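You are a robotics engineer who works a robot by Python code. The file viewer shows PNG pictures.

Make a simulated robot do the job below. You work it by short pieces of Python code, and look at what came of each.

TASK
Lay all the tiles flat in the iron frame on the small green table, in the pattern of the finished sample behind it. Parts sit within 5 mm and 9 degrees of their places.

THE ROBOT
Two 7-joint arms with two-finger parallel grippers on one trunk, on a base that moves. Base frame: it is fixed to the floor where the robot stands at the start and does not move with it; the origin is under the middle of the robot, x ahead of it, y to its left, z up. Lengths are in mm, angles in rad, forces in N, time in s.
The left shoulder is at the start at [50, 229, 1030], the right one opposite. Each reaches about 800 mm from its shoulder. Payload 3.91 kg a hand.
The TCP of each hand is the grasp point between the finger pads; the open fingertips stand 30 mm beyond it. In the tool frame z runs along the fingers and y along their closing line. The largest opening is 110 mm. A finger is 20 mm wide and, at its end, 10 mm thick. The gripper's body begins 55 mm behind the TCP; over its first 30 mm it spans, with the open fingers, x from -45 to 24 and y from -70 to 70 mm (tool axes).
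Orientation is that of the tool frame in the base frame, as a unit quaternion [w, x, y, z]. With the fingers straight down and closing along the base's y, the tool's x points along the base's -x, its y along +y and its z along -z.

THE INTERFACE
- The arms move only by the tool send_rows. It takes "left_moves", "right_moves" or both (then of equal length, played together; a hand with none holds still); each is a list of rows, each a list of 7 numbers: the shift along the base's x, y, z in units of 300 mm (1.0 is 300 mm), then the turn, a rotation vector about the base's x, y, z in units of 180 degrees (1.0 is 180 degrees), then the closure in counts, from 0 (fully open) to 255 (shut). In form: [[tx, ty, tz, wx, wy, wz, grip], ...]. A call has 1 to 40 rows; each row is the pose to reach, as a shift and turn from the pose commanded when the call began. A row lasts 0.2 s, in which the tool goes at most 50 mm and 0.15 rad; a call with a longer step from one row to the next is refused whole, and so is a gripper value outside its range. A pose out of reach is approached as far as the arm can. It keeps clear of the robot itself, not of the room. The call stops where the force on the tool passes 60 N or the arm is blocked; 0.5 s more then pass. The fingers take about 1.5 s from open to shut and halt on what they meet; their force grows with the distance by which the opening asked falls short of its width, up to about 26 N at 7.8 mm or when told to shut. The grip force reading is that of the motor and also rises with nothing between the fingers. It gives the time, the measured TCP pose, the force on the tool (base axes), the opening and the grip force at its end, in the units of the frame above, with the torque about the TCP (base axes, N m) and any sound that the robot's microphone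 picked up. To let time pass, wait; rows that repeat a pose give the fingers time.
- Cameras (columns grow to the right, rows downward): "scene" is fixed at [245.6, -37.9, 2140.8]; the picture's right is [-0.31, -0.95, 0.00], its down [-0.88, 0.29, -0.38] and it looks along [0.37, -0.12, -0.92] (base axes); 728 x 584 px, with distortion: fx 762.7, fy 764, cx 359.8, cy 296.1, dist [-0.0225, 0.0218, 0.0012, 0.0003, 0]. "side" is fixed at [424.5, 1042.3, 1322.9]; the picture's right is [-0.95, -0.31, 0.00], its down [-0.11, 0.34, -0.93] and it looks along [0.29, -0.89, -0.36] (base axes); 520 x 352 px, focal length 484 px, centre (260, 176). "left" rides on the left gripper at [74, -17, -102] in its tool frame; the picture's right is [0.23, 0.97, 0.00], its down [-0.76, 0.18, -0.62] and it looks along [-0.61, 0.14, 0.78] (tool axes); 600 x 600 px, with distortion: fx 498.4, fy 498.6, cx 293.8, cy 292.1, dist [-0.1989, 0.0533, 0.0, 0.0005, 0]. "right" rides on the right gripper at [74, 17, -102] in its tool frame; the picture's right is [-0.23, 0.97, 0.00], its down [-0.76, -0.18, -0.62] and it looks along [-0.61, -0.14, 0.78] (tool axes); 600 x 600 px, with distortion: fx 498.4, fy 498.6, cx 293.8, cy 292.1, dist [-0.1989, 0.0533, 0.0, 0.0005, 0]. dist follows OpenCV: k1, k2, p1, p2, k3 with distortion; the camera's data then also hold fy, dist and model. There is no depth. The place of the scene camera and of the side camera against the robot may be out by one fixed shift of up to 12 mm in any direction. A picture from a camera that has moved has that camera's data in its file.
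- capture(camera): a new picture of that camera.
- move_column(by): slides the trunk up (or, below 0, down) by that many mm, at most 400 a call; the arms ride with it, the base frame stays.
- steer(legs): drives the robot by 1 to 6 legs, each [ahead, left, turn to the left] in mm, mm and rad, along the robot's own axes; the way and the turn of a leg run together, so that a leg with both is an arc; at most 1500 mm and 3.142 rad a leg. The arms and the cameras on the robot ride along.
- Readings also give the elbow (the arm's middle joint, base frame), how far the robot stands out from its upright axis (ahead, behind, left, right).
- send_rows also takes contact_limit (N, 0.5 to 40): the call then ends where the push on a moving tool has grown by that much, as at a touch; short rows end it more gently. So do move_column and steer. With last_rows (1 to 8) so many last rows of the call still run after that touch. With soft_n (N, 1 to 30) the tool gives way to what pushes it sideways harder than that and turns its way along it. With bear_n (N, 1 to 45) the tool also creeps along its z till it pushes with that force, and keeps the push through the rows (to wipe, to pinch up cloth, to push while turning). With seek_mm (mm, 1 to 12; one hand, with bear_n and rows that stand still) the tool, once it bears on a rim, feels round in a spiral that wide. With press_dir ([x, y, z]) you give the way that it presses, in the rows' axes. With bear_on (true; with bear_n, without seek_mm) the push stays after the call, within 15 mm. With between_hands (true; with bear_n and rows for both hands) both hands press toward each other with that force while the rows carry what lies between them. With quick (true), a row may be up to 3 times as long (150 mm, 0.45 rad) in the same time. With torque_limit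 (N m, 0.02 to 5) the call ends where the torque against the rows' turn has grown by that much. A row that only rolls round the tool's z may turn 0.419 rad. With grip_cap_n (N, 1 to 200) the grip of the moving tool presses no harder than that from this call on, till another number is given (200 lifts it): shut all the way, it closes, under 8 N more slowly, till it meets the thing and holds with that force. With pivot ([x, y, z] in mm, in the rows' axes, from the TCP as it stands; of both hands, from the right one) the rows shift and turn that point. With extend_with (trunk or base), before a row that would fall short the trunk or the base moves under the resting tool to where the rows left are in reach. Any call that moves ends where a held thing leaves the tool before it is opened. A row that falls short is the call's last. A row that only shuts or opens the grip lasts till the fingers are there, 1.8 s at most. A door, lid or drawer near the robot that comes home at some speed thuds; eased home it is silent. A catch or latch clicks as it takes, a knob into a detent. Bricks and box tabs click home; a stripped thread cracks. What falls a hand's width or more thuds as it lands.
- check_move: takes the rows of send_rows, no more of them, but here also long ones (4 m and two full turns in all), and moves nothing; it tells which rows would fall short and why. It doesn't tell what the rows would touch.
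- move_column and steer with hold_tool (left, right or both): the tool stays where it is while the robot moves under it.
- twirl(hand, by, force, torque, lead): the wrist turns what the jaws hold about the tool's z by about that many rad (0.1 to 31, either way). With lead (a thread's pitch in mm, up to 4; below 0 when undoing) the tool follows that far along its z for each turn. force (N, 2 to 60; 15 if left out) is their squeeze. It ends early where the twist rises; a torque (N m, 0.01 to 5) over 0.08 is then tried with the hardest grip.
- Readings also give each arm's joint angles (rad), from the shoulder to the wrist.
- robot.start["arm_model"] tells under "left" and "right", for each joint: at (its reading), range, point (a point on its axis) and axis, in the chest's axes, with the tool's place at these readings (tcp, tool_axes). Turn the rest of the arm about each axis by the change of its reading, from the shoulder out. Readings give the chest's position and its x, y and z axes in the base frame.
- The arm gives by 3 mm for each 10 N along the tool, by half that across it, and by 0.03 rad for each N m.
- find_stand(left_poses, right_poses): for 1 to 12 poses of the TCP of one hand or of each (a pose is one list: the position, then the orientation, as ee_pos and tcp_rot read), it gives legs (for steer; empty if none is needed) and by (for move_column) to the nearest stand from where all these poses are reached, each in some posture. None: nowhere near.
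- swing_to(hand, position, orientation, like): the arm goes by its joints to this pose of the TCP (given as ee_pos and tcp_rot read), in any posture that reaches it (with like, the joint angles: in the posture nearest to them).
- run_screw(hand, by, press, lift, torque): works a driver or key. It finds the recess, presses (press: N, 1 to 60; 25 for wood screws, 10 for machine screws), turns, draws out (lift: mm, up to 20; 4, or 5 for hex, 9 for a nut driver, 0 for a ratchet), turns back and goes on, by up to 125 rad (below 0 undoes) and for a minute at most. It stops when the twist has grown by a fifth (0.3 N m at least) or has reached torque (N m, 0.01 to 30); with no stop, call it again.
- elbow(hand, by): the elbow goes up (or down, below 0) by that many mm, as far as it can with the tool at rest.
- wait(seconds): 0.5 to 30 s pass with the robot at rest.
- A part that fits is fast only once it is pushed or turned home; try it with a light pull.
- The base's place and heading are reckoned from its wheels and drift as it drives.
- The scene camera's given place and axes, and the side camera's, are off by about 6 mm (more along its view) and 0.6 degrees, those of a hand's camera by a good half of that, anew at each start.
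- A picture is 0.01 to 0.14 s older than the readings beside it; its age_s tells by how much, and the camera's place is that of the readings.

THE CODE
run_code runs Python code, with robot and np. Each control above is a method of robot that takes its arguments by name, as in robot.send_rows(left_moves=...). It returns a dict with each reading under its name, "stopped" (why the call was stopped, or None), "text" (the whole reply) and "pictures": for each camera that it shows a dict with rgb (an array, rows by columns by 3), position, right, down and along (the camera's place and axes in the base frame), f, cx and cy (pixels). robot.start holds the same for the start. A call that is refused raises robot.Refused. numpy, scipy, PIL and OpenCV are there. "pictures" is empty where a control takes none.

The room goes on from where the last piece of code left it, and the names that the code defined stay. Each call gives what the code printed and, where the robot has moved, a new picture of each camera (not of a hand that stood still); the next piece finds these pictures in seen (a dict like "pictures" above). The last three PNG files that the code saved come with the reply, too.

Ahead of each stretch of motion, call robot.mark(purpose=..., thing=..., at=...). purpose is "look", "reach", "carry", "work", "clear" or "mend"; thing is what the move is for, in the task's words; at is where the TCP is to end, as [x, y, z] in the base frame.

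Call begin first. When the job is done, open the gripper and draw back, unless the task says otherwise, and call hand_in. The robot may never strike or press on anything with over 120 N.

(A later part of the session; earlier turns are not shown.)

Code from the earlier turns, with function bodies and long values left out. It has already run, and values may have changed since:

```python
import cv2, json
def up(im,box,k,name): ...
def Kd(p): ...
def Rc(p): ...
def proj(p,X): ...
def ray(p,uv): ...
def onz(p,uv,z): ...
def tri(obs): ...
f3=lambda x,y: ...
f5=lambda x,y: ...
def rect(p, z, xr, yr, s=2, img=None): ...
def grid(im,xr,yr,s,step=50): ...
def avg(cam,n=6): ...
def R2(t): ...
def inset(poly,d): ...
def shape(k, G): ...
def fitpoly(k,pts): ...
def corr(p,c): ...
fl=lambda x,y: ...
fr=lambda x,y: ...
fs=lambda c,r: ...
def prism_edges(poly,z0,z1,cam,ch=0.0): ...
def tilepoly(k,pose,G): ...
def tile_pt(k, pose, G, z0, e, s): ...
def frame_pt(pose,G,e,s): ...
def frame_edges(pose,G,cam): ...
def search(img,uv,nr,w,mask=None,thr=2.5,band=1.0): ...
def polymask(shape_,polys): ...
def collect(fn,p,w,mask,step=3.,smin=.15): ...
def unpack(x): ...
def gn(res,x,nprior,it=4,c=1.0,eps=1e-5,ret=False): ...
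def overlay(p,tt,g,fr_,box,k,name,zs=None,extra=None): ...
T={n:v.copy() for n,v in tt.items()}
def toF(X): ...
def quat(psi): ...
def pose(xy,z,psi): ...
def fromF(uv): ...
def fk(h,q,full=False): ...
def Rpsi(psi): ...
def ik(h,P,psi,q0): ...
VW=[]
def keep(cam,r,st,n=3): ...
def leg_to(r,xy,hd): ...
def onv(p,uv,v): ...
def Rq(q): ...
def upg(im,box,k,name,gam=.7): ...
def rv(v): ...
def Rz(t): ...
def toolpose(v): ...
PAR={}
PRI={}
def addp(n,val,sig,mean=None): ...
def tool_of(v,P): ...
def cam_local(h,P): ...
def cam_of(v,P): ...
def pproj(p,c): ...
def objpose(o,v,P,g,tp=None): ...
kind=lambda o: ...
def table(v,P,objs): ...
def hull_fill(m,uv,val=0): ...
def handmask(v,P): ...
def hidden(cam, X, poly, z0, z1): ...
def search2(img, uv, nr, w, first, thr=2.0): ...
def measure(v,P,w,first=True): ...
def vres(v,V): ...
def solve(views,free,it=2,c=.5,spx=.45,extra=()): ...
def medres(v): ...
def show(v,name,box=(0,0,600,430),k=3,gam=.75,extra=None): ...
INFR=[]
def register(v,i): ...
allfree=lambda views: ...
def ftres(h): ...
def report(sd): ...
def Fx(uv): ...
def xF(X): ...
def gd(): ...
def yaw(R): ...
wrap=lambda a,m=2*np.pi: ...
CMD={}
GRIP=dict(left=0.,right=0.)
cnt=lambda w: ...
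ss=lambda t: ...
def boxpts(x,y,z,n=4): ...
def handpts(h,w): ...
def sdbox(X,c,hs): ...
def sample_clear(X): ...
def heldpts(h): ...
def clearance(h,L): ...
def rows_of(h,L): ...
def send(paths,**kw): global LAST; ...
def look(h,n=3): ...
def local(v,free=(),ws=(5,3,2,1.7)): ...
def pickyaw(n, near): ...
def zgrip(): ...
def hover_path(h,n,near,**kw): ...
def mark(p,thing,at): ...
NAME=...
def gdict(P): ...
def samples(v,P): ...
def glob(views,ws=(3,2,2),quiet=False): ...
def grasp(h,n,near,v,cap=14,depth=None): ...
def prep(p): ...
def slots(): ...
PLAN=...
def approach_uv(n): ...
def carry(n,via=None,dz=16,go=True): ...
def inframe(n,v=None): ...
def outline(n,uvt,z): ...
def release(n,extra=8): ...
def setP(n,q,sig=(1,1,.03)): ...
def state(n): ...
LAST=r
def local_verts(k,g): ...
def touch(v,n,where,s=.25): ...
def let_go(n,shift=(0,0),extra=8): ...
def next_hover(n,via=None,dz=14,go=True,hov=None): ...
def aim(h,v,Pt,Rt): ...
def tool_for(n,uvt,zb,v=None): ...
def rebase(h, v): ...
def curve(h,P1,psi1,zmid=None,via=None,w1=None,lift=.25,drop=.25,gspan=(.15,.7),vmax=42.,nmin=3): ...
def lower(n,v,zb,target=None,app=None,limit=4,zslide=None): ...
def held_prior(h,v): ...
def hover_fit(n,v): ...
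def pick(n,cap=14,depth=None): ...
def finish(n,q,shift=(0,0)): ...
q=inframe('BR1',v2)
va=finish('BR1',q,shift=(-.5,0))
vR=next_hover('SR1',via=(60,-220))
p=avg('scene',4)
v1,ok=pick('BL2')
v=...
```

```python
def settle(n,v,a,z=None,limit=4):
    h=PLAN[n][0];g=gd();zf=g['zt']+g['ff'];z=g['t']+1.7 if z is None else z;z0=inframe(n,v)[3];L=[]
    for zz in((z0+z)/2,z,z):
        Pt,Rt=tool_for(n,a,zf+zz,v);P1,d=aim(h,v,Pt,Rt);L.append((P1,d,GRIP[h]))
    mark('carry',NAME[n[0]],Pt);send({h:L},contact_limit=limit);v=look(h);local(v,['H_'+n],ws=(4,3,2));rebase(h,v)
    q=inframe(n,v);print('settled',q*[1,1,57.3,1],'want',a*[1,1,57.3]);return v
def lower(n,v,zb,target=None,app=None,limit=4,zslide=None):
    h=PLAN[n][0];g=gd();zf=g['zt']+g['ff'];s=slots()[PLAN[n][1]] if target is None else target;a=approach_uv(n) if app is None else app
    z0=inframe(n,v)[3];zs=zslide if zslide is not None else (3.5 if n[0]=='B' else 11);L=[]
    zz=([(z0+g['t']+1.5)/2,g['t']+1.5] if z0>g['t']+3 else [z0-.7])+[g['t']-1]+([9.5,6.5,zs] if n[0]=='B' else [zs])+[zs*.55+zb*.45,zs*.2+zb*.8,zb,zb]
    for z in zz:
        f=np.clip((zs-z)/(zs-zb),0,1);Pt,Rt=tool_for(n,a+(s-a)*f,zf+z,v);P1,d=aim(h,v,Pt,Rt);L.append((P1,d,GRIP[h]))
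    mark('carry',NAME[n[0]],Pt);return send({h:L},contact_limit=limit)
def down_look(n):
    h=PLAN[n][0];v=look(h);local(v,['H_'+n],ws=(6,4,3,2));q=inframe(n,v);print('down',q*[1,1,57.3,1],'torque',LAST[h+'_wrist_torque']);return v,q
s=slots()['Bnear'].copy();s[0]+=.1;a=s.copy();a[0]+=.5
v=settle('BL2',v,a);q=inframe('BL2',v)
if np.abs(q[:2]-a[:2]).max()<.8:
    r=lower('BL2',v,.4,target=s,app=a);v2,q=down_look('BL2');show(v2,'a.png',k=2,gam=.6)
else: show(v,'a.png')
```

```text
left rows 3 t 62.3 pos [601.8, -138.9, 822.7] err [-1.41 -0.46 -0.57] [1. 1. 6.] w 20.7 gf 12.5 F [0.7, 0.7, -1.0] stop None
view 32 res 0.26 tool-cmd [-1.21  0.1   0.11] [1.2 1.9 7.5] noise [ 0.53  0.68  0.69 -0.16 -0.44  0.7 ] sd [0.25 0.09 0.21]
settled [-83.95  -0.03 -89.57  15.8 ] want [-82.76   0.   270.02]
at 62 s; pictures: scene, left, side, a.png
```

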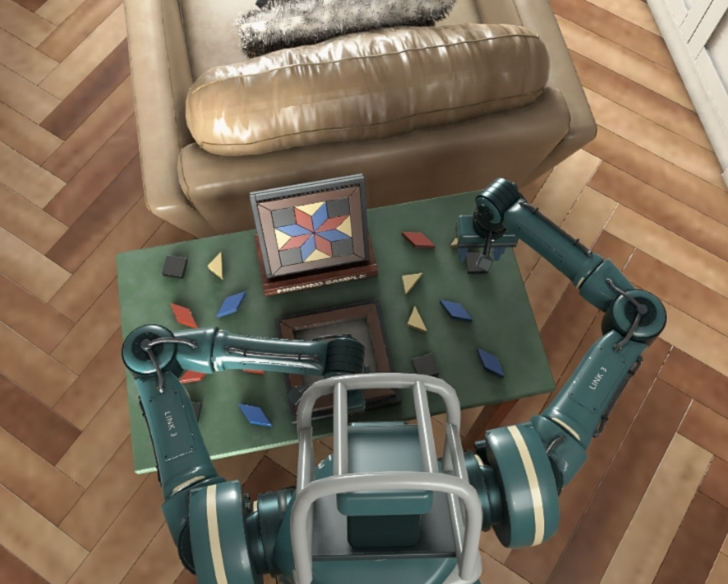

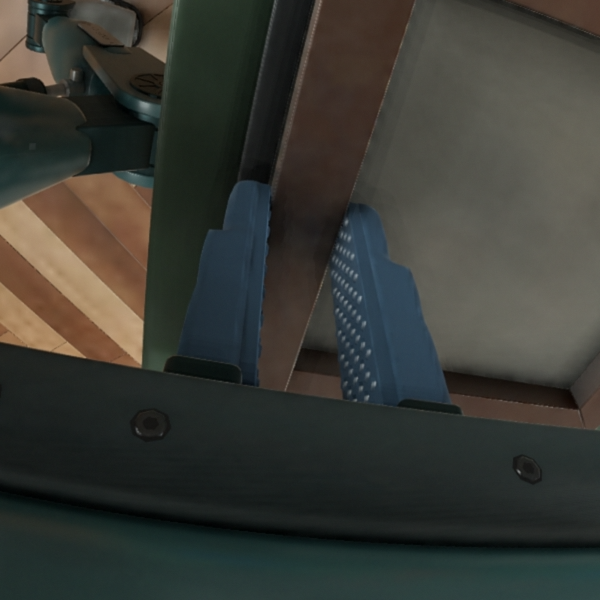

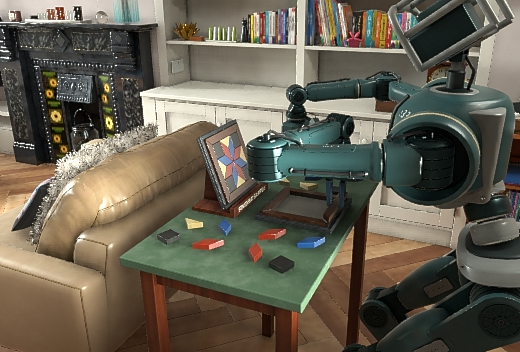

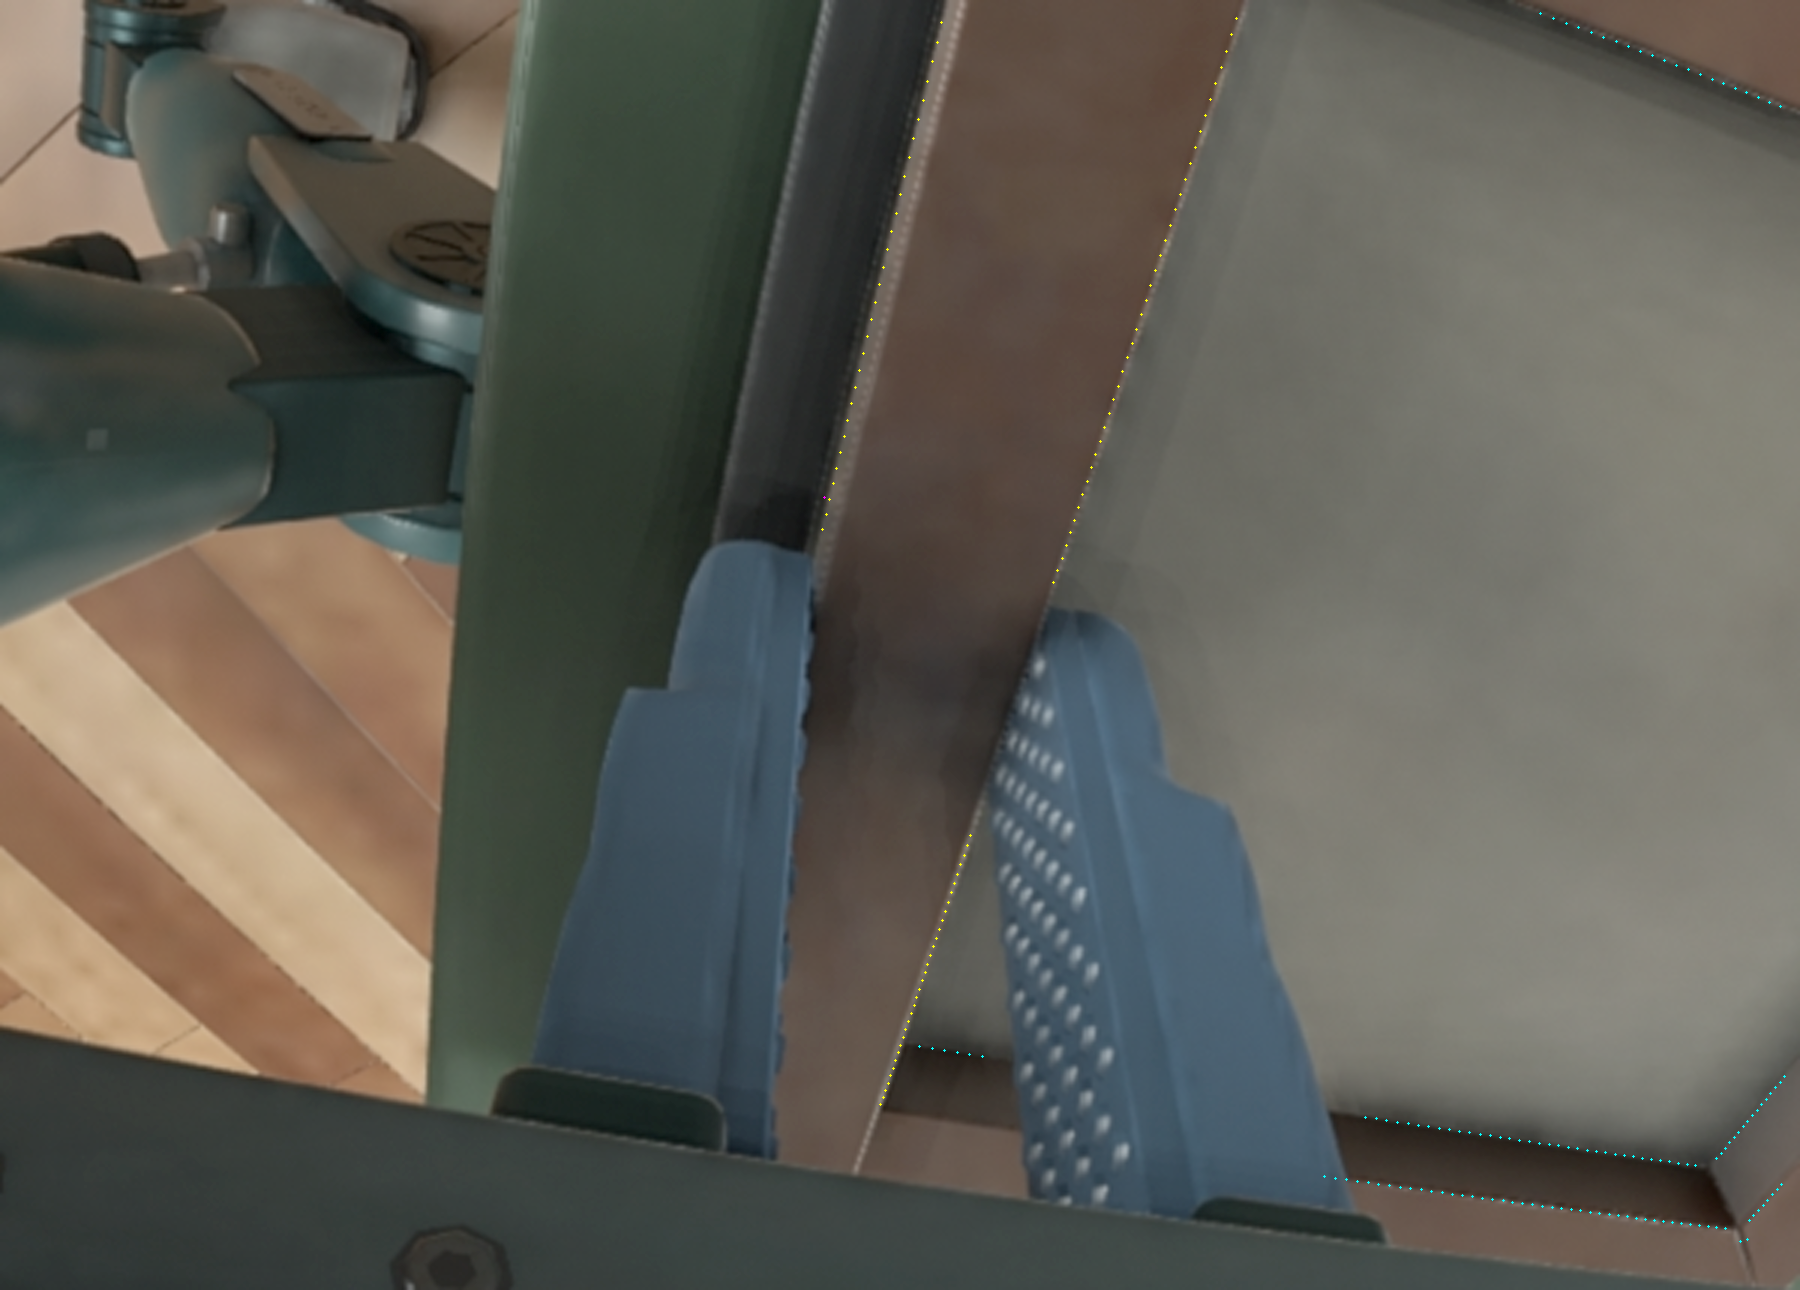

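```python
_src_fix=True
_samples_old=samples
import types
# let the frame's outer top edge count also when it is seen from straight above
code=samples.__code__;consts=list(code.co_consts);print([c for c in consts if isinstance(c,float)])
def samples(v,P):
    g=gdict(P);objs=v['objs'];cp,cR=cam_of(v,P);tb=table(v,P,objs);p=v['p'];hand='P' in v;rows=[];off=0
    for oi,(o,V) in enumerate(zip(objs,tb)):
        t,R=objpose(o,v,P,g);c=(cp-t)@R;E=[];L=local_verts(kind(o),g)
        if o=='F':
            for i,nr in enumerate([(0,-1),(1,0),(0,1),(-1,0)]):
                j=(i+1)%4;d=c[:2]@np.array(nr);do=(d-g['fo']/2)/c[2];di=(g['fi']/2-d)/c[2]
                if do>.03:E.append((i,j,0,.5))
                if do<=.03:E.append((4+i,4+j,0,.8))
                if do>.3:E.append((4+i,4+j,0,.4))
                if di>.1:E.append((8+i,8+j,0,.9))
                if di<.02:E.append((12+i,12+j,0,1))
                if di>.3:E.append((12+i,12+j,0,.4))
        else:
            n=len(L)//3;e=np.roll(L[:n,:2],-1,0)-L[:n,:2];N=np.c_[e[:,1],-e[:,0]]/np.linalg.norm(e,axis=1)[:,None];vis=((c[:2]-L[:n,:2])*N).sum(1)/c[2]
            for i in range(n):
                j=(i+1)%n
                if vis[i]<=0: E.append((2*n+i,2*n+j,0,1))
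                else: E.append((i,j,0,.9 if vis[i]>.1 else .5))
                if vis[i]>.1 and v['cam']!='scene':E.append((n+i,n+j,0,.55))
                if (vis[i]>0)!=(vis[i-1]>0) and hand:E.append((i,2*n+i,0,.2))
        cen=V[len(V)//3:2*len(V)//3].mean(0)
        for i,j,first,wt in E:
            A,B=V[i],V[j];Lp=np.linalg.norm(A[:2]/max(A[2],30)-B[:2]/max(B[2],30))*p['f']
            if Lp<7: continue
            m=min(.35,(5 if hand else 2.5)/Lp);s=np.linspace(m,1-m,int(np.clip(Lp/4,2,110)))
            rows.append(np.c_[np.full(len(s),off+i),np.full(len(s),off+j),s,np.full(len(s),oi),np.full(len(s),first),np.full(len(s),wt),np.tile(cen,(len(s),1))])
        off+=len(V)
    rows=np.concatenate(rows);V=np.concatenate(tb);a=rows[:,0].astype(int);b=rows[:,1].astype(int);s=rows[:,2:3];oi=rows[:,3].astype(int)
    X=V[a]*(1-s)+V[b]*s;uv=pproj(p,X);H_,Wd=p['rgb'].shape[:2]
    ok=(X[:,2]>30)&(np.abs(X[:,:2]).max(1)<X[:,2]*.85)&(uv[:,0]>4)&(uv[:,0]<Wd-5)&(uv[:,1]>4)&(uv[:,1]<H_-5)
    iu=np.clip(uv.round().astype(int),0,[Wd-1,H_-1]);Xw=X@cR+cp
    if hand: ok&=handmask(v,P)[iu[:,1],iu[:,0]]>0
    if v.get('block'):
        m=np.ones((H_,Wd),np.uint8)
        for ex in v['block']: cv2.fillPoly(m,[np.array(ex,np.int32)],0)
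        ok&=m[iu[:,1],iu[:,0]]>0
    for k,o in enumerate(objs):
        if o[0]=='H':
            m=np.ones((600,600),np.uint8);hull_fill(m,pproj(p,tb[k]));m=cv2.erode(m,np.ones((9,9),np.uint8));ok&=(oi==k)|(m[iu[:,1],iu[:,0]]>0);continue
        t,R=objpose(o,v,P,g);idx=np.where(ok&(oi!=k))[0]
        if o=='F':
            hi,ho=g['fi']/2-.5,g['fo']/2
            for q in range(4):
                poly=np.array([[hi,-ho],[ho,-ho],[ho,ho],[hi,ho]])@R2(q*np.pi/2+P['F'][2]).T+t[:2];ok[idx]&=~hidden(cp,Xw[idx],poly,t[2],t[2]+g['fh'])
        else: ok[idx]&=~hidden(cp,Xw[idx],inset(shape(kind(o),g),-1.0 if o[0]=='T' else -.35)@R[:2,:2].T+t[:2],t[2]-1,t[2]+g['t']-1.0)
    tg=pproj(p,X+1e-3*(V[b]-V[a]))-uv;tg/=np.linalg.norm(tg,axis=1)[:,None]+1e-12;nr=np.c_[-tg[:,1],tg[:,0]]
    nr*=np.where(((pproj(p,X+.01*(X-rows[:,6:9]))-uv)*nr).sum(1)<0,-1,1)[:,None]
    return dict(a=a[ok],b=b[ok],s=s[ok],oi=oi[ok],first=rows[ok,4]>0,wt=rows[ok,5],uv=uv[ok],nr=nr[ok])
# CMD now stands for the pose that is to be expected from the command; ERR is what the last view showed beyond it
ERR={'left':np.array([-.3,.5,.25,.0037]),'right':np.array([-.2,.5,-.55,0.])};LOG=[]
for h in CMD: CMD[h]=[CMD[h][0]-ERR[h][:3],Rz(-ERR[h][3])@CMD[h][1]]
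def rebase(h,v,gain=.2):
    if v.get('used'): gain=0
    v['used']=True;t,R=tool_of(v,PAR);e=np.r_[t-CMD[h][0],wrap(yaw(R)-yaw(CMD[h][1]))]
    CMD[h]=[CMD[h][0]+gain*e[:3],Rz(gain*e[3])@CMD[h][1]];ERR[h]=e*(1-gain);LOG.append((h,v['id'],e))
RHO=.4
def aim(h,v,Pt,Rt,rho=None):
    rho=RHO if rho is None else rho;t,R=tool_of(v,PAR);e=np.r_[t-CMD[h][0],wrap(yaw(R)-yaw(CMD[h][1]))]
    return Pt-rho*e[:3],np.array([0,0,wrap(yaw(Rt)-rho*e[3]-yaw(CMD[h][1]))])
local(v,['H_BL2'],ws=(4,3,2));q=inframe('BL2',v);print(q*[1,1,57.3,1])
def path_in(n,v,pts,limit=4):
    h=PLAN[n][0];g=gd();L=[]
    for uvt,z in pts:
        Pt,Rt=tool_for(n,np.array(uvt,float),g['zt']+g['ff']+z,v);P1,d=aim(h,v,Pt,Rt);L.append((P1,d,GRIP[h]))
    mark('carry',NAME[n[0]],Pt);return send({h:L},contact_limit=limit)
th=s[2]
r=path_in('BL2',v,[((-83.5,0,th),13),((-83.1,0,th),10.5),((-82.5,0,th),8.3),((-82.4,0,th),6.8),((-82.4,0,th),5),((-82.4,0,th),3),((-82.7,0,th),1.5),((-83.0,0,th),.5),((-83.2,0,th),.3),((-83.2,0,th),.3)])
v2,q=down_look('BL2');show(v2,'a.png',k=2,gam=.6)
```

```text
[0.05, 0.5, -0.02, 0.8, 0.3, 0.4, 0.1, 0.9, 0.55, 0.2, 0.35, 2.5, 0.85, -1.0, 1.0, 0.001, 1e-12, 0.01]
view 32 res 0.4 tool-cmd [-0.5   0.07 -0.23] [1.2 2.1 5.8] noise [ 1.24  0.65  0.35 -0.13 -0.16 -0.96] sd [0.08 0.09 0.2 ]
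[-83.2    0.02 -89.69  15.44]
left rows 10 t 64.5 pos [603.2, -139.4, 808.7] err [ 0.65 -0.83  0.76] [ 1.  1. -2.] w 20.7 gf 12.6 F [-0.5, -0.1, -1.2] stop None
view 33 res 0.34 tool-cmd [ 0.5  -0.51  0.25] [ 1.4  0.7 -1.1] noise [ 0.65  0.59 -0.27  0.35  0.3   0.15] sd [0.08 0.14 0.21]
down [-82.61  -0.64 -90.21   0.77] torque [-0.03, 0.02, 0.0]
at 65 s; pictures: scene, left, side, a.png
```

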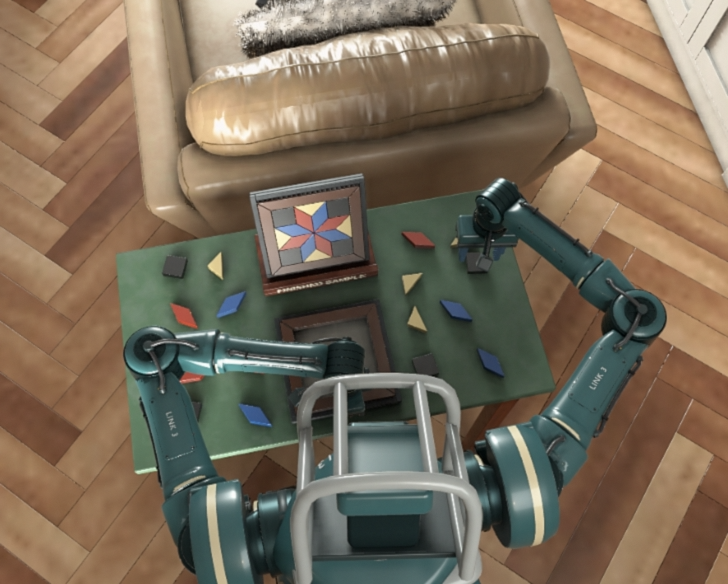

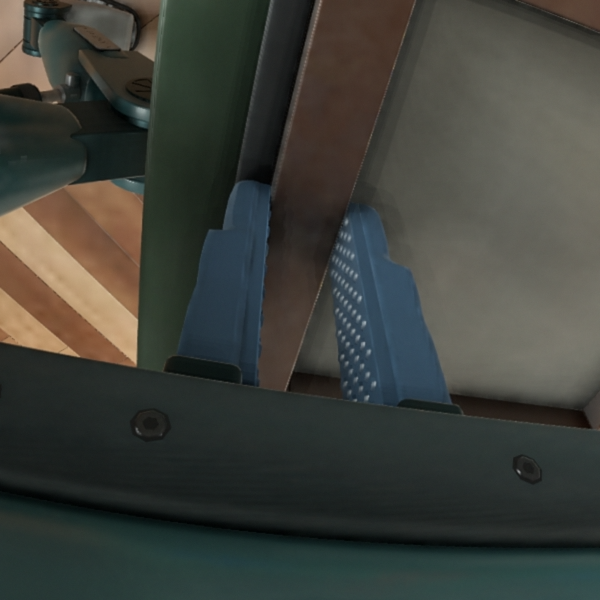

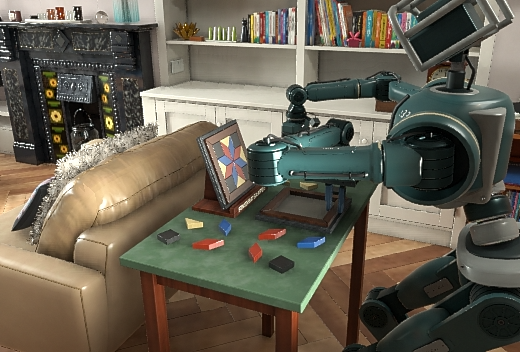

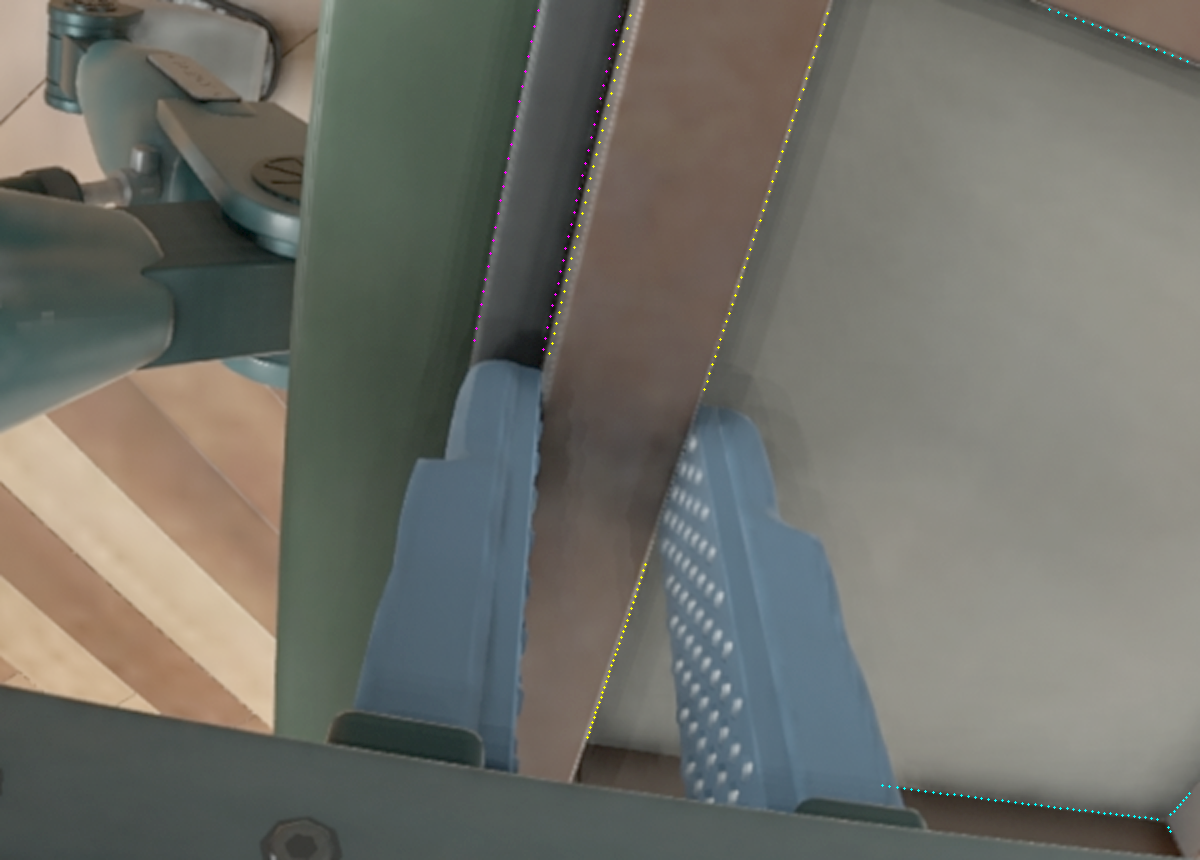

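```python
rebase('left',v2);q[0]-=.7
va=finish('BL2',q,shift=(-.9,.3))
vL=next_hover('SL1',via=(20,240));rebase('left',vL)
v1,ok=pick('SR1',cap=12);show(v1,'a.png',k=2)
if ok:
    v=carry('SR1',via=(70,-200))
    if v: hover_fit('SR1',v);show(v,'b.png',gam=.6)
```

```text
left rows 3 t 65.4 pos [600.4, -139.2, 808.7] err [-1.39 -0.92  0.71] [-0. -3.  4.] w 28.7 gf 0.0 F [0.5, -0.3, -0.4] stop None
view 34 res 0.14 tool-cmd [-0.71 -0.52 -0.34] [-0.  -1.8  3.2] noise [ 0.63  0.07 -0.57  0.21  0.4  -0.17] sd [0.07 0.16 0.21]
BL2 [-83.4  -0.6] off [-0.1 -0.6] -0.0 deg
clear (80, 228) 23
left rows 23 t 70.2 pos [972.0, 105.4, 827.0] err [0.29 1.52 0.07] [-2. -1.  0.] w 56.8 gf 0.0 F [-0.2, -0.7, 0.2] stop None
view 35 res 0.19 tool-cmd [0.35 0.54 0.91] [-1.9 -2.7 -1.1] noise [ 0.29 -0.37  0.83 -0.28 -0.2  -1.09] sd [0.11 0.09 0.15]
view 36 res 0.21 tool-cmd [-0.19  0.44 -0.63] [2.4 0.6 0.1] noise [-0.15  0.4   0.45  0.12  0.21  0.48] sd [0.11 0.09 0.18]
view 36 res 0.15 tool-cmd [-0.12  0.49 -0.76] [ 2.4  0.5 -0.3] noise [-0.07  0.45  0.32  0.14  0.07  0.13] sd [0.19 0.13 0.22]
right rows 6 t 72.3 pos [795.4, -477.8, 797.0] err [-0.85  0.48 -0.18] [ 2.  2. -3.] w 40.5 gf 9.6 F [-0.4, -0.9, -0.2] stop None
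view 37 res 0.21 tool-cmd [-0.31 -0.09 -0.25] [ 2.   0.9 -1.1] noise [ 0.37  0.04 -0.15  0.16 -0.19 -0.33] sd [0.24 0.13 0.24]
held SR1 [   0.19   -0.15  -39.08    0.18   -0.14 -179.94] prior [  0.25   0.   -39.  ] res 0.2
clear (71, 231) 16
right rows 16 t 75.8 pos [729.9, -203.3, 827.1] err [ 0.14  0.29 -0.54] [-2. -4. -3.] w 40.6 gf 12.6 F [0.3, 0.0, -1.0] stop None
view 38 res 0.33 tool-cmd [ 0.19  0.09 -0.56] [-2.9 -3.4 -1.8] noise [-0.1  -0.41  0.09 -0.92 -0.19 -0.66] sd [0.16 0.12 0.23]
held [   0.24   -0.12  -39.09    0.17   -0.08 -179.93] at [ 51.06 -50.64 179.92  18.43] want [ 50.68 -50.68   0.  ]
at 76 s; pictures: scene, right, left, side, a.png, b.png
```

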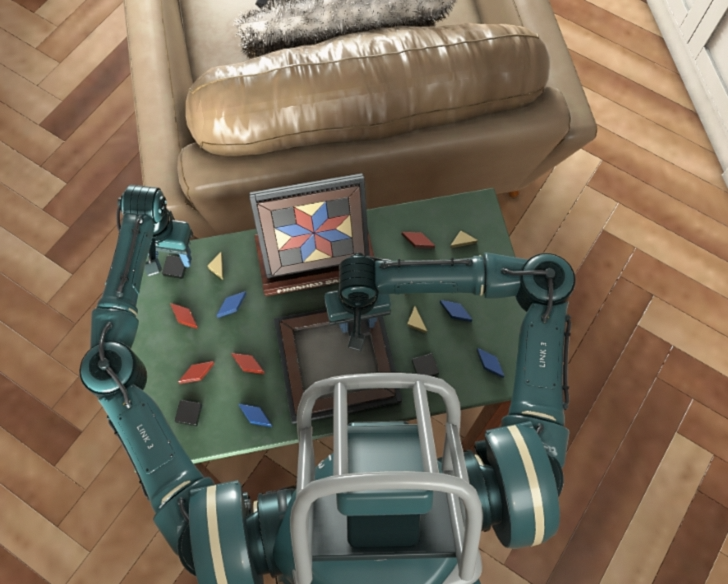

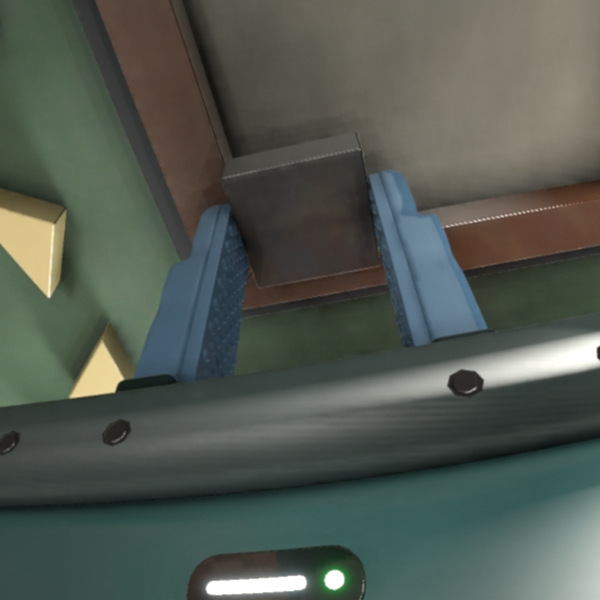

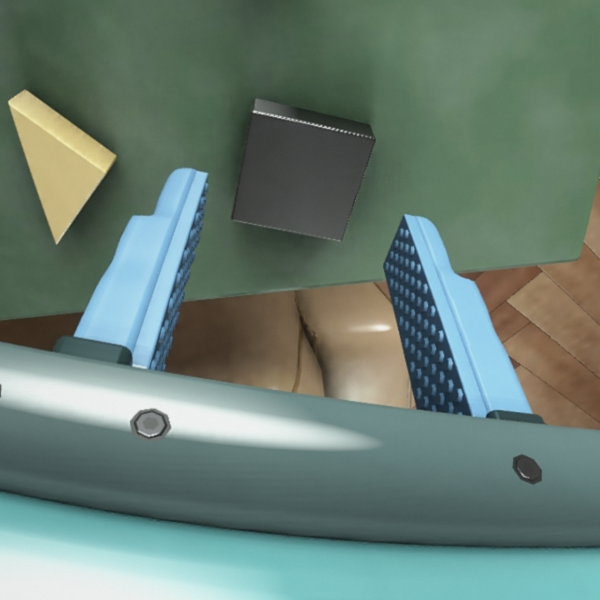

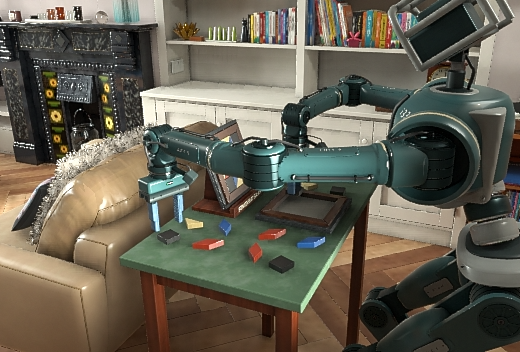

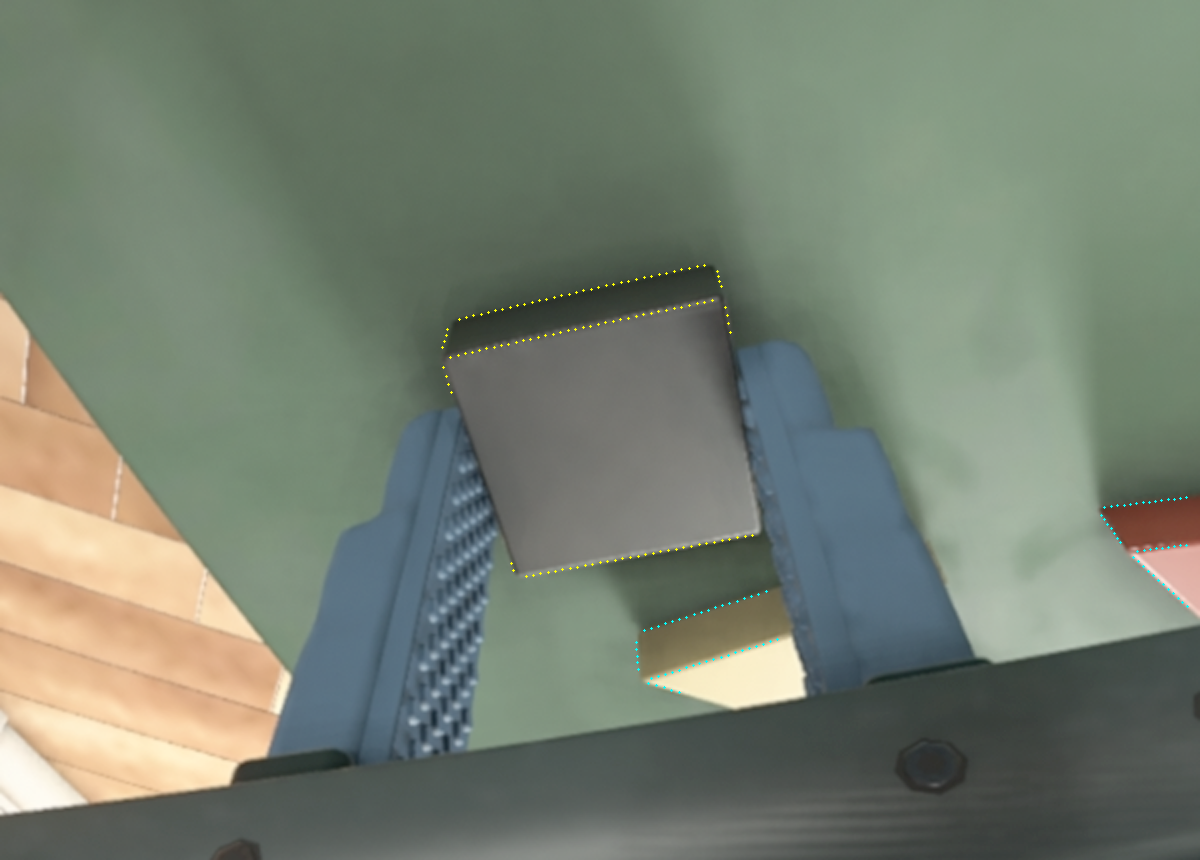

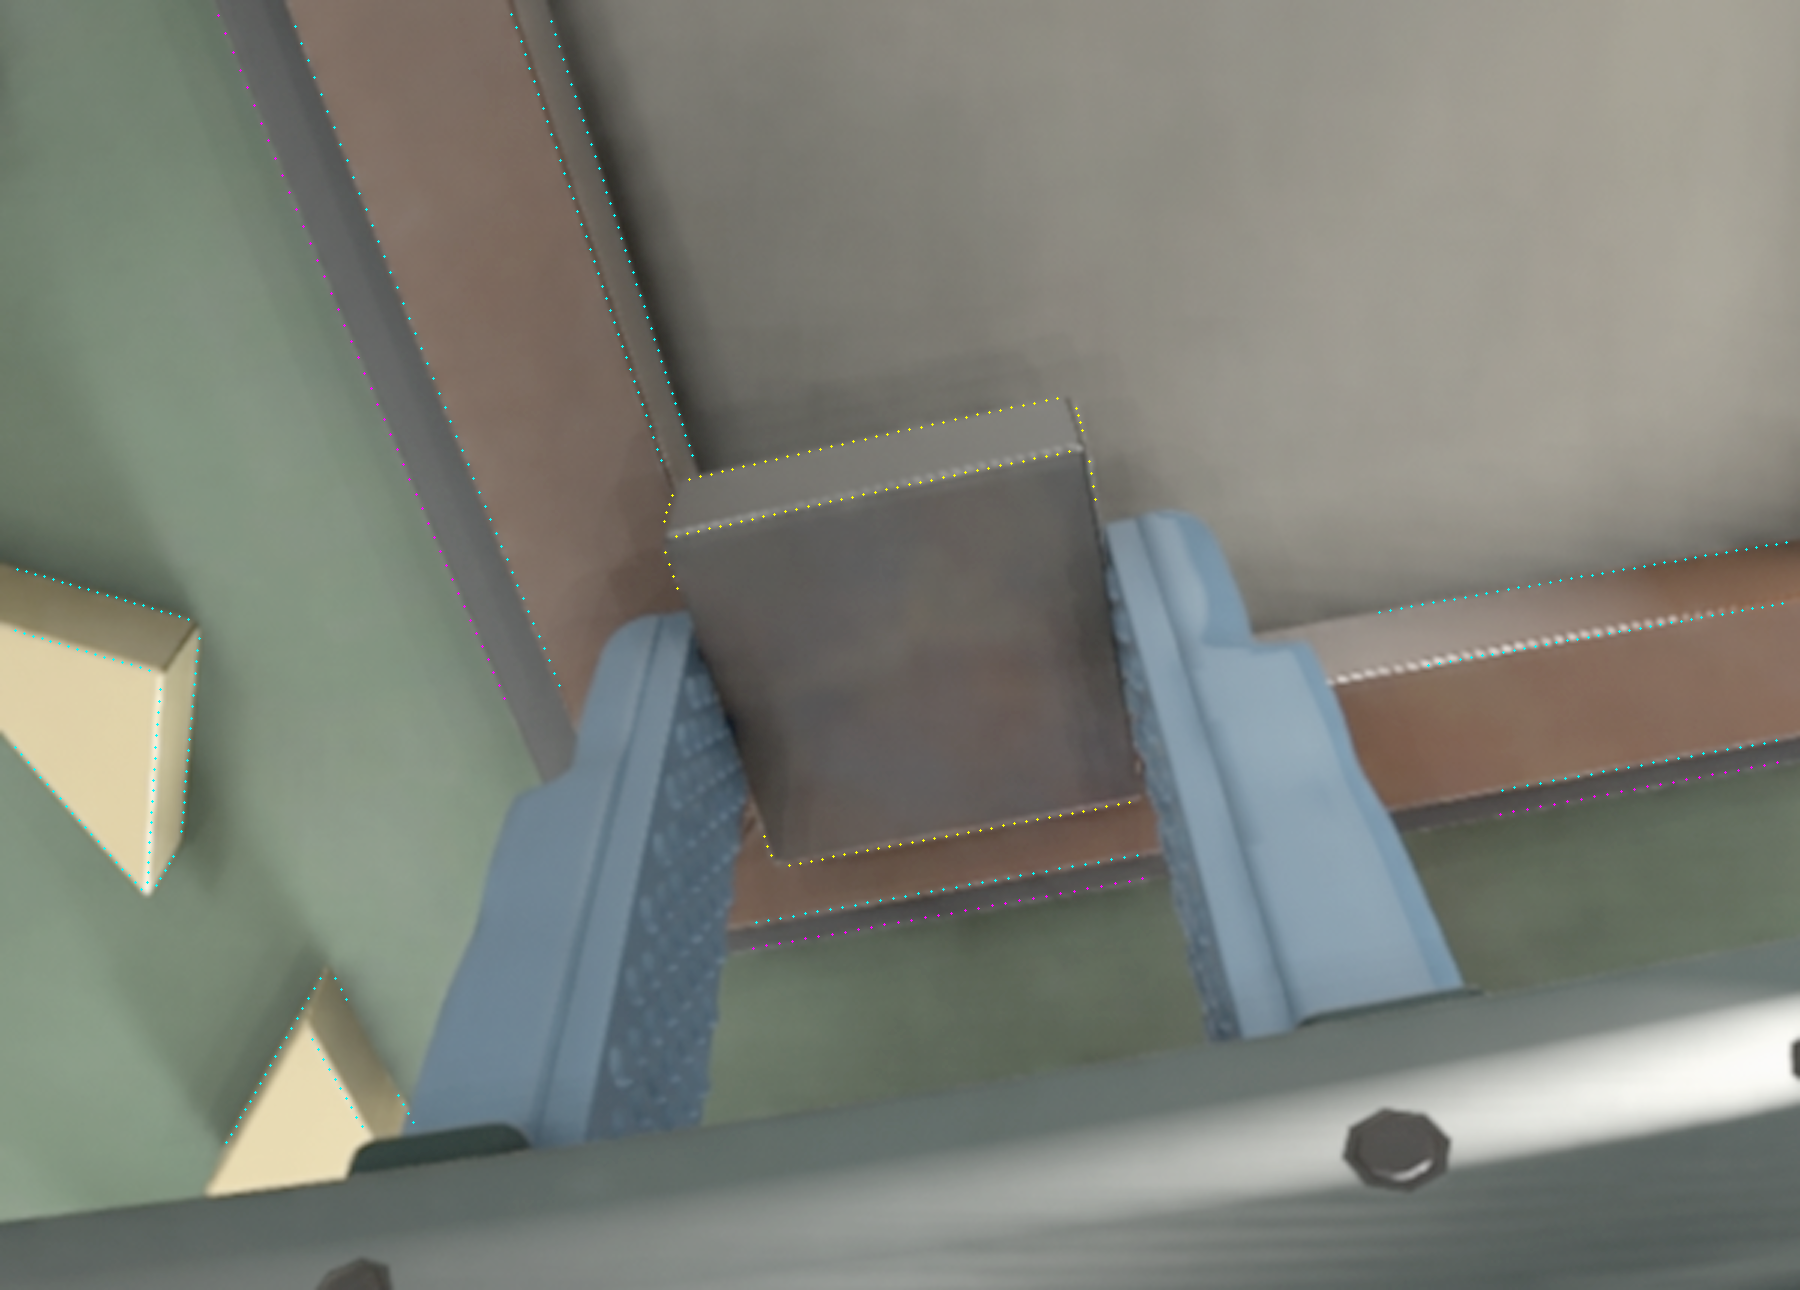

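```python
def refit(views=None,ws=(2,2),quiet=False):
    for n in T: PRI['T_'+n][1][:]=[30,30,.3]
    return glob(VW if views is None else views,ws,quiet)
PRI['G'][1][:3]=[.4,.4,.4];PRI['G'][0][0]=40.8
sd=refit();print([state(n) for n in INFR]);hover_fit('SR1',v)
```

```text
[0.21, 0.15, 0.2, 0.25, 0.13, 0.25, 0.19, 0.28, 0.21, 0.43, 0.23, 0.39, 0.29, 0.35, 0.26, 0.32, 0.27, 0.23, 0.29, 0.25, 0.35, 0.42, 0.18, 0.27, 0.24, 0.26, 0.63, 0.31, 0.18, 0.18, 0.21, 0.27, 0.24, 0.31, 0.13, 0.17, 0.17, 0.21, 0.27]
{'sq': 41.14, 'rh': 28.95, 'tr': 28.75, 'bl': 184.98, 'bw': 20.81, 't': 14.01, 'zt': 757.94, 'fo': 208.61, 'fi': 188.08, 'fh': 17.46, 'ff': 11.78} [0.04 0.03 0.05 0.18 0.02 0.03 0.18 0.16 0.16 0.2  0.19]
F [ 685.01 -147.52   -6.42] [0.15 0.12 0.  ]
st0 [-2.45  0.27  0.07] [0.46 0.74 0.  ]
st1 [-0.14 -0.49  0.04] [0.43 0.56 0.  ]
scene [ -1.37  -4.02 -13.87   0.25   0.51  -0.44] [3.53 3.71 0.85 0.14 0.13 0.04]
side [ 0.47 -7.77 -2.09  0.06  0.03  0.48] [2.73 2.1  2.92 0.08 0.12 0.07]
left [-2.91 -2.    3.57 -0.05  0.06  0.17] [0.14 0.19 0.19 0.05 0.04 0.04]
right [-2.34  1.68 -2.97  0.31 -0.14 -0.19] [0.16 0.2  0.21 0.05 0.05 0.04]
[array([ 1.3,  0.9,  1.3,  4.2, -0.1, -0. , -1.2,  1.2]), array([-0.3,  0.4,  0.5,  1.6, -0.7, -0. , -0.5,  0.2])]
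['BR2 [  1.  -83.5] off [ 1.  -0.2] 0.0 deg', 'BL1 [ 0.4 83. ] off [ 0.4 -0.3] 0.3 deg', 'BR1 [83.4 -0.6] off [ 0.1 -0.6] -0.1 deg', 'BL2 [-83.4  -0.8] off [-0.1 -0.8] -0.0 deg']
view 38 res 0.25 tool-cmd [ 0.19 -0.06 -0.77] [-2.5 -3.  -1.2] noise [-0.1  -0.55 -0.12 -0.46  0.17 -0.03] sd [0.16 0.11 0.22]
held [   0.14   -0.04  -39.08    0.1    -0.12 -179.96] at [ 51.21 -50.88 179.91  18.07] want [ 50.63 -50.63   0.  ]
at 76 s; pictures: none, as the robot has not moved
```

```python
PRI['G'][0][:3]=[41.17,28.92,28.74];PRI['G'][1][:3]=.04
def polyF(n,q): return shape(n[0],gd())@R2(q[2]).T+q[:2]
def sep(A,B):
    best=-1e9
    for P_,Q_ in((A,B),(B,A)):
        e=np.roll(P_,-1,0)-P_;N=np.c_[e[:,1],-e[:,0]]/np.linalg.norm(e,axis=1)[:,None]
        best=max(best,((Q_@N.T).min(0)-(P_*N).sum(1)).max())
    return best
def gaps(n,q,lim=4): 
    D={m:sep(polyF(n,q),polyF(m,inframe(m))) for m in INFR if m!=n};return {m:round(float(d),2) for m,d in D.items() if d<lim}
def snug(n,want=.5):
    # the slot, moved so that the gap to each border that it lies against is 'want'
    s=slots()[PLAN[n][1]].copy()
    for m in INFR:
        if m[0]=='B':
            qb=inframe(m);ax=int(abs(qb[1])>abs(qb[0]));d=sep(polyF(n,s),polyF(m,qb))
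            if d<3: s[ax]+=np.sign(qb[ax])*(d-want)
    return s
def zrel(n,clear=.9): return gd()['t']+PAR['H_'+n][2]+30+clear
s=snug('SR1');a=s-np.r_[np.sign(s[:2])*1.15,0];print(s,gaps('SR1',s),gaps('SR1',a),zrel('SR1'))
r=lower('SR1',v,zrel('SR1'),target=s,app=a);v2,q=down_look('SR1');print(gaps('SR1',q));show(v2,'a.png',k=2,gam=.6)
```

```text
[ 51.85 -51.98   0.  ] {'BR2': 0.5, 'BR1': 0.5} {'BR2': 1.65, 'BR1': 1.65} 5.830682654299499
right rows 8 t 77.6 pos [729.3, -204.7, 815.1] err [-1.11  0.09  0.21] [-0. -4. -3.] w 40.6 gf 13.0 F [-0.9, -0.3, -0.7] stop None
view 39 res 0.22 tool-cmd [-0.79  0.19  0.19] [-1.9 -3.7 -1.2] noise [ 0.42 -0.24  0.16 -0.64  0.39  0.75] sd [0.16 0.11 0.2 ]
down [ 50.93 -51.9  179.92   6.4 ] torque [0.01, -0.02, 0.02]
{'BR2': 0.54, 'BR1': 1.43}
at 78 s; pictures: scene, right, side, a.png
```

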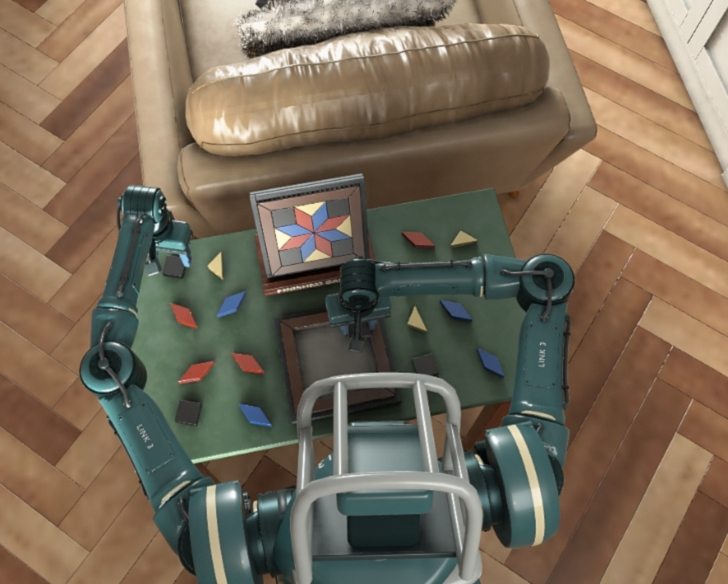

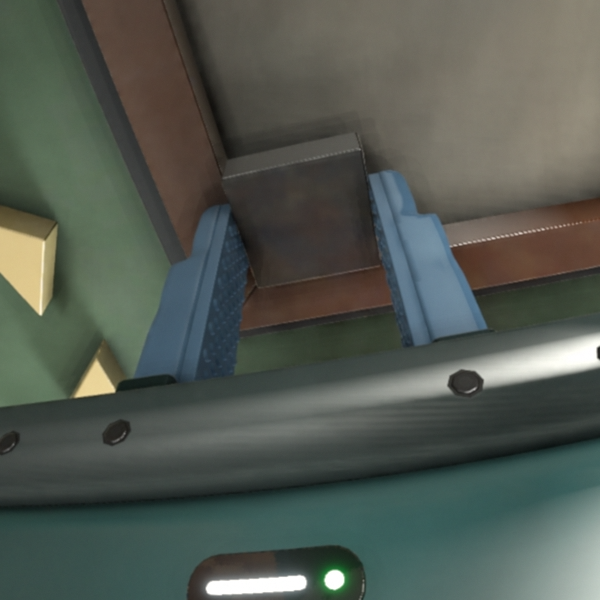

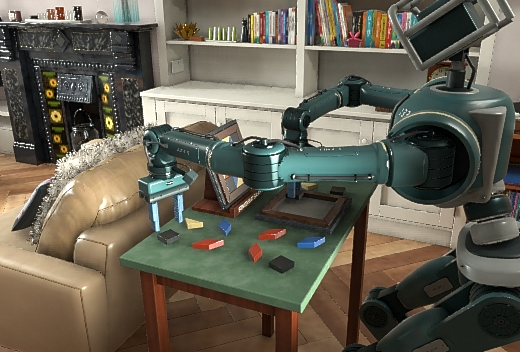

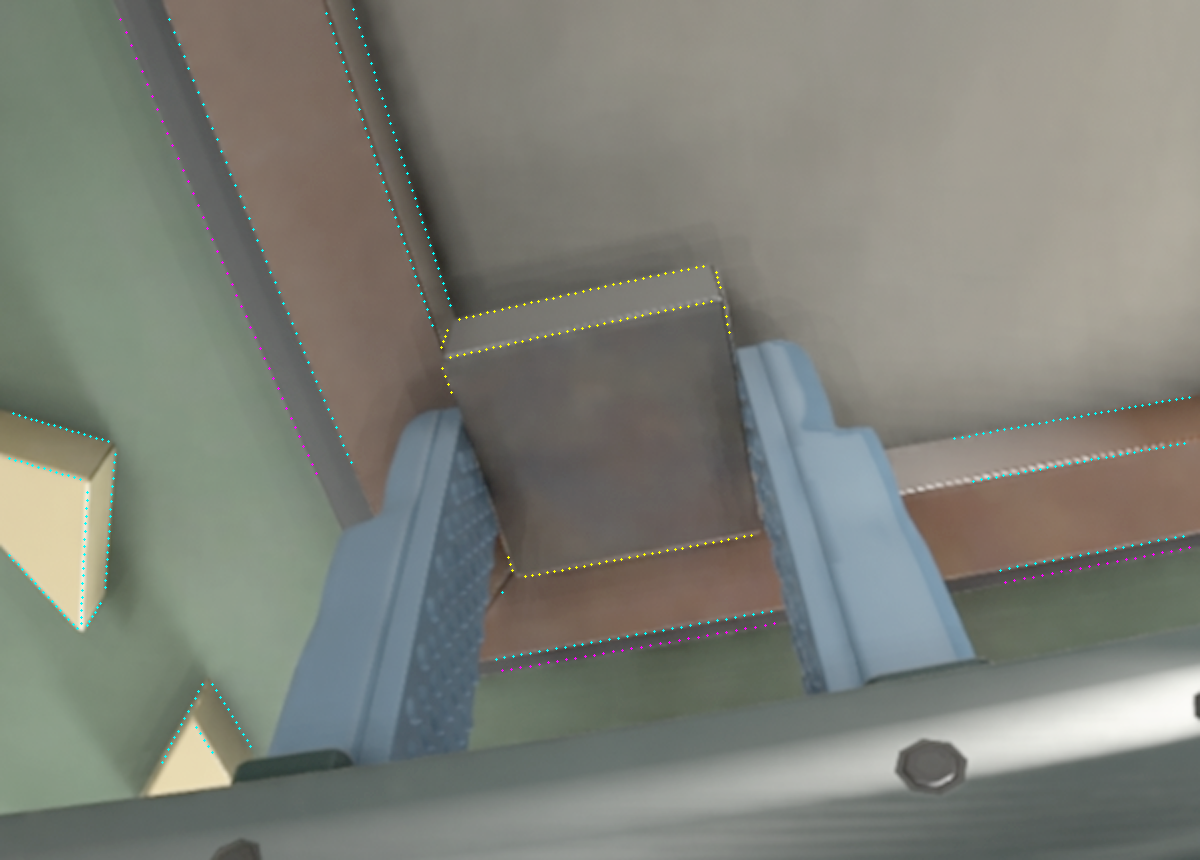

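```python
rebase('right',v2);q[0]+=.8
va=finish('SR1',q,shift=(1.0,0));print(gaps('SR1',inframe('SR1')));show(va,'a.png',gam=.6)
```

```text
right rows 3 t 78.5 pos [731.8, -203.7, 814.8] err [ 0.56  1.16 -0.13] [-2. -2.  5.] w 49.5 gf 0.0 F [0.2, 0.4, 0.4] stop None
view 40 res 0.24 tool-cmd [-0.4  -0.16 -0.07] [-2.7 -3.   6.5] noise [-0.12 -0.6  -0.23  0.19  0.03 -0.75] sd [0.14 0.09 0.17]
SR1 [ 51.6 -52.3] off [-0.1 -0.6] 0.1 deg
{'BR2': 0.12, 'BR1': 0.7}
at 79 s; pictures: scene, right, side, a.png
```

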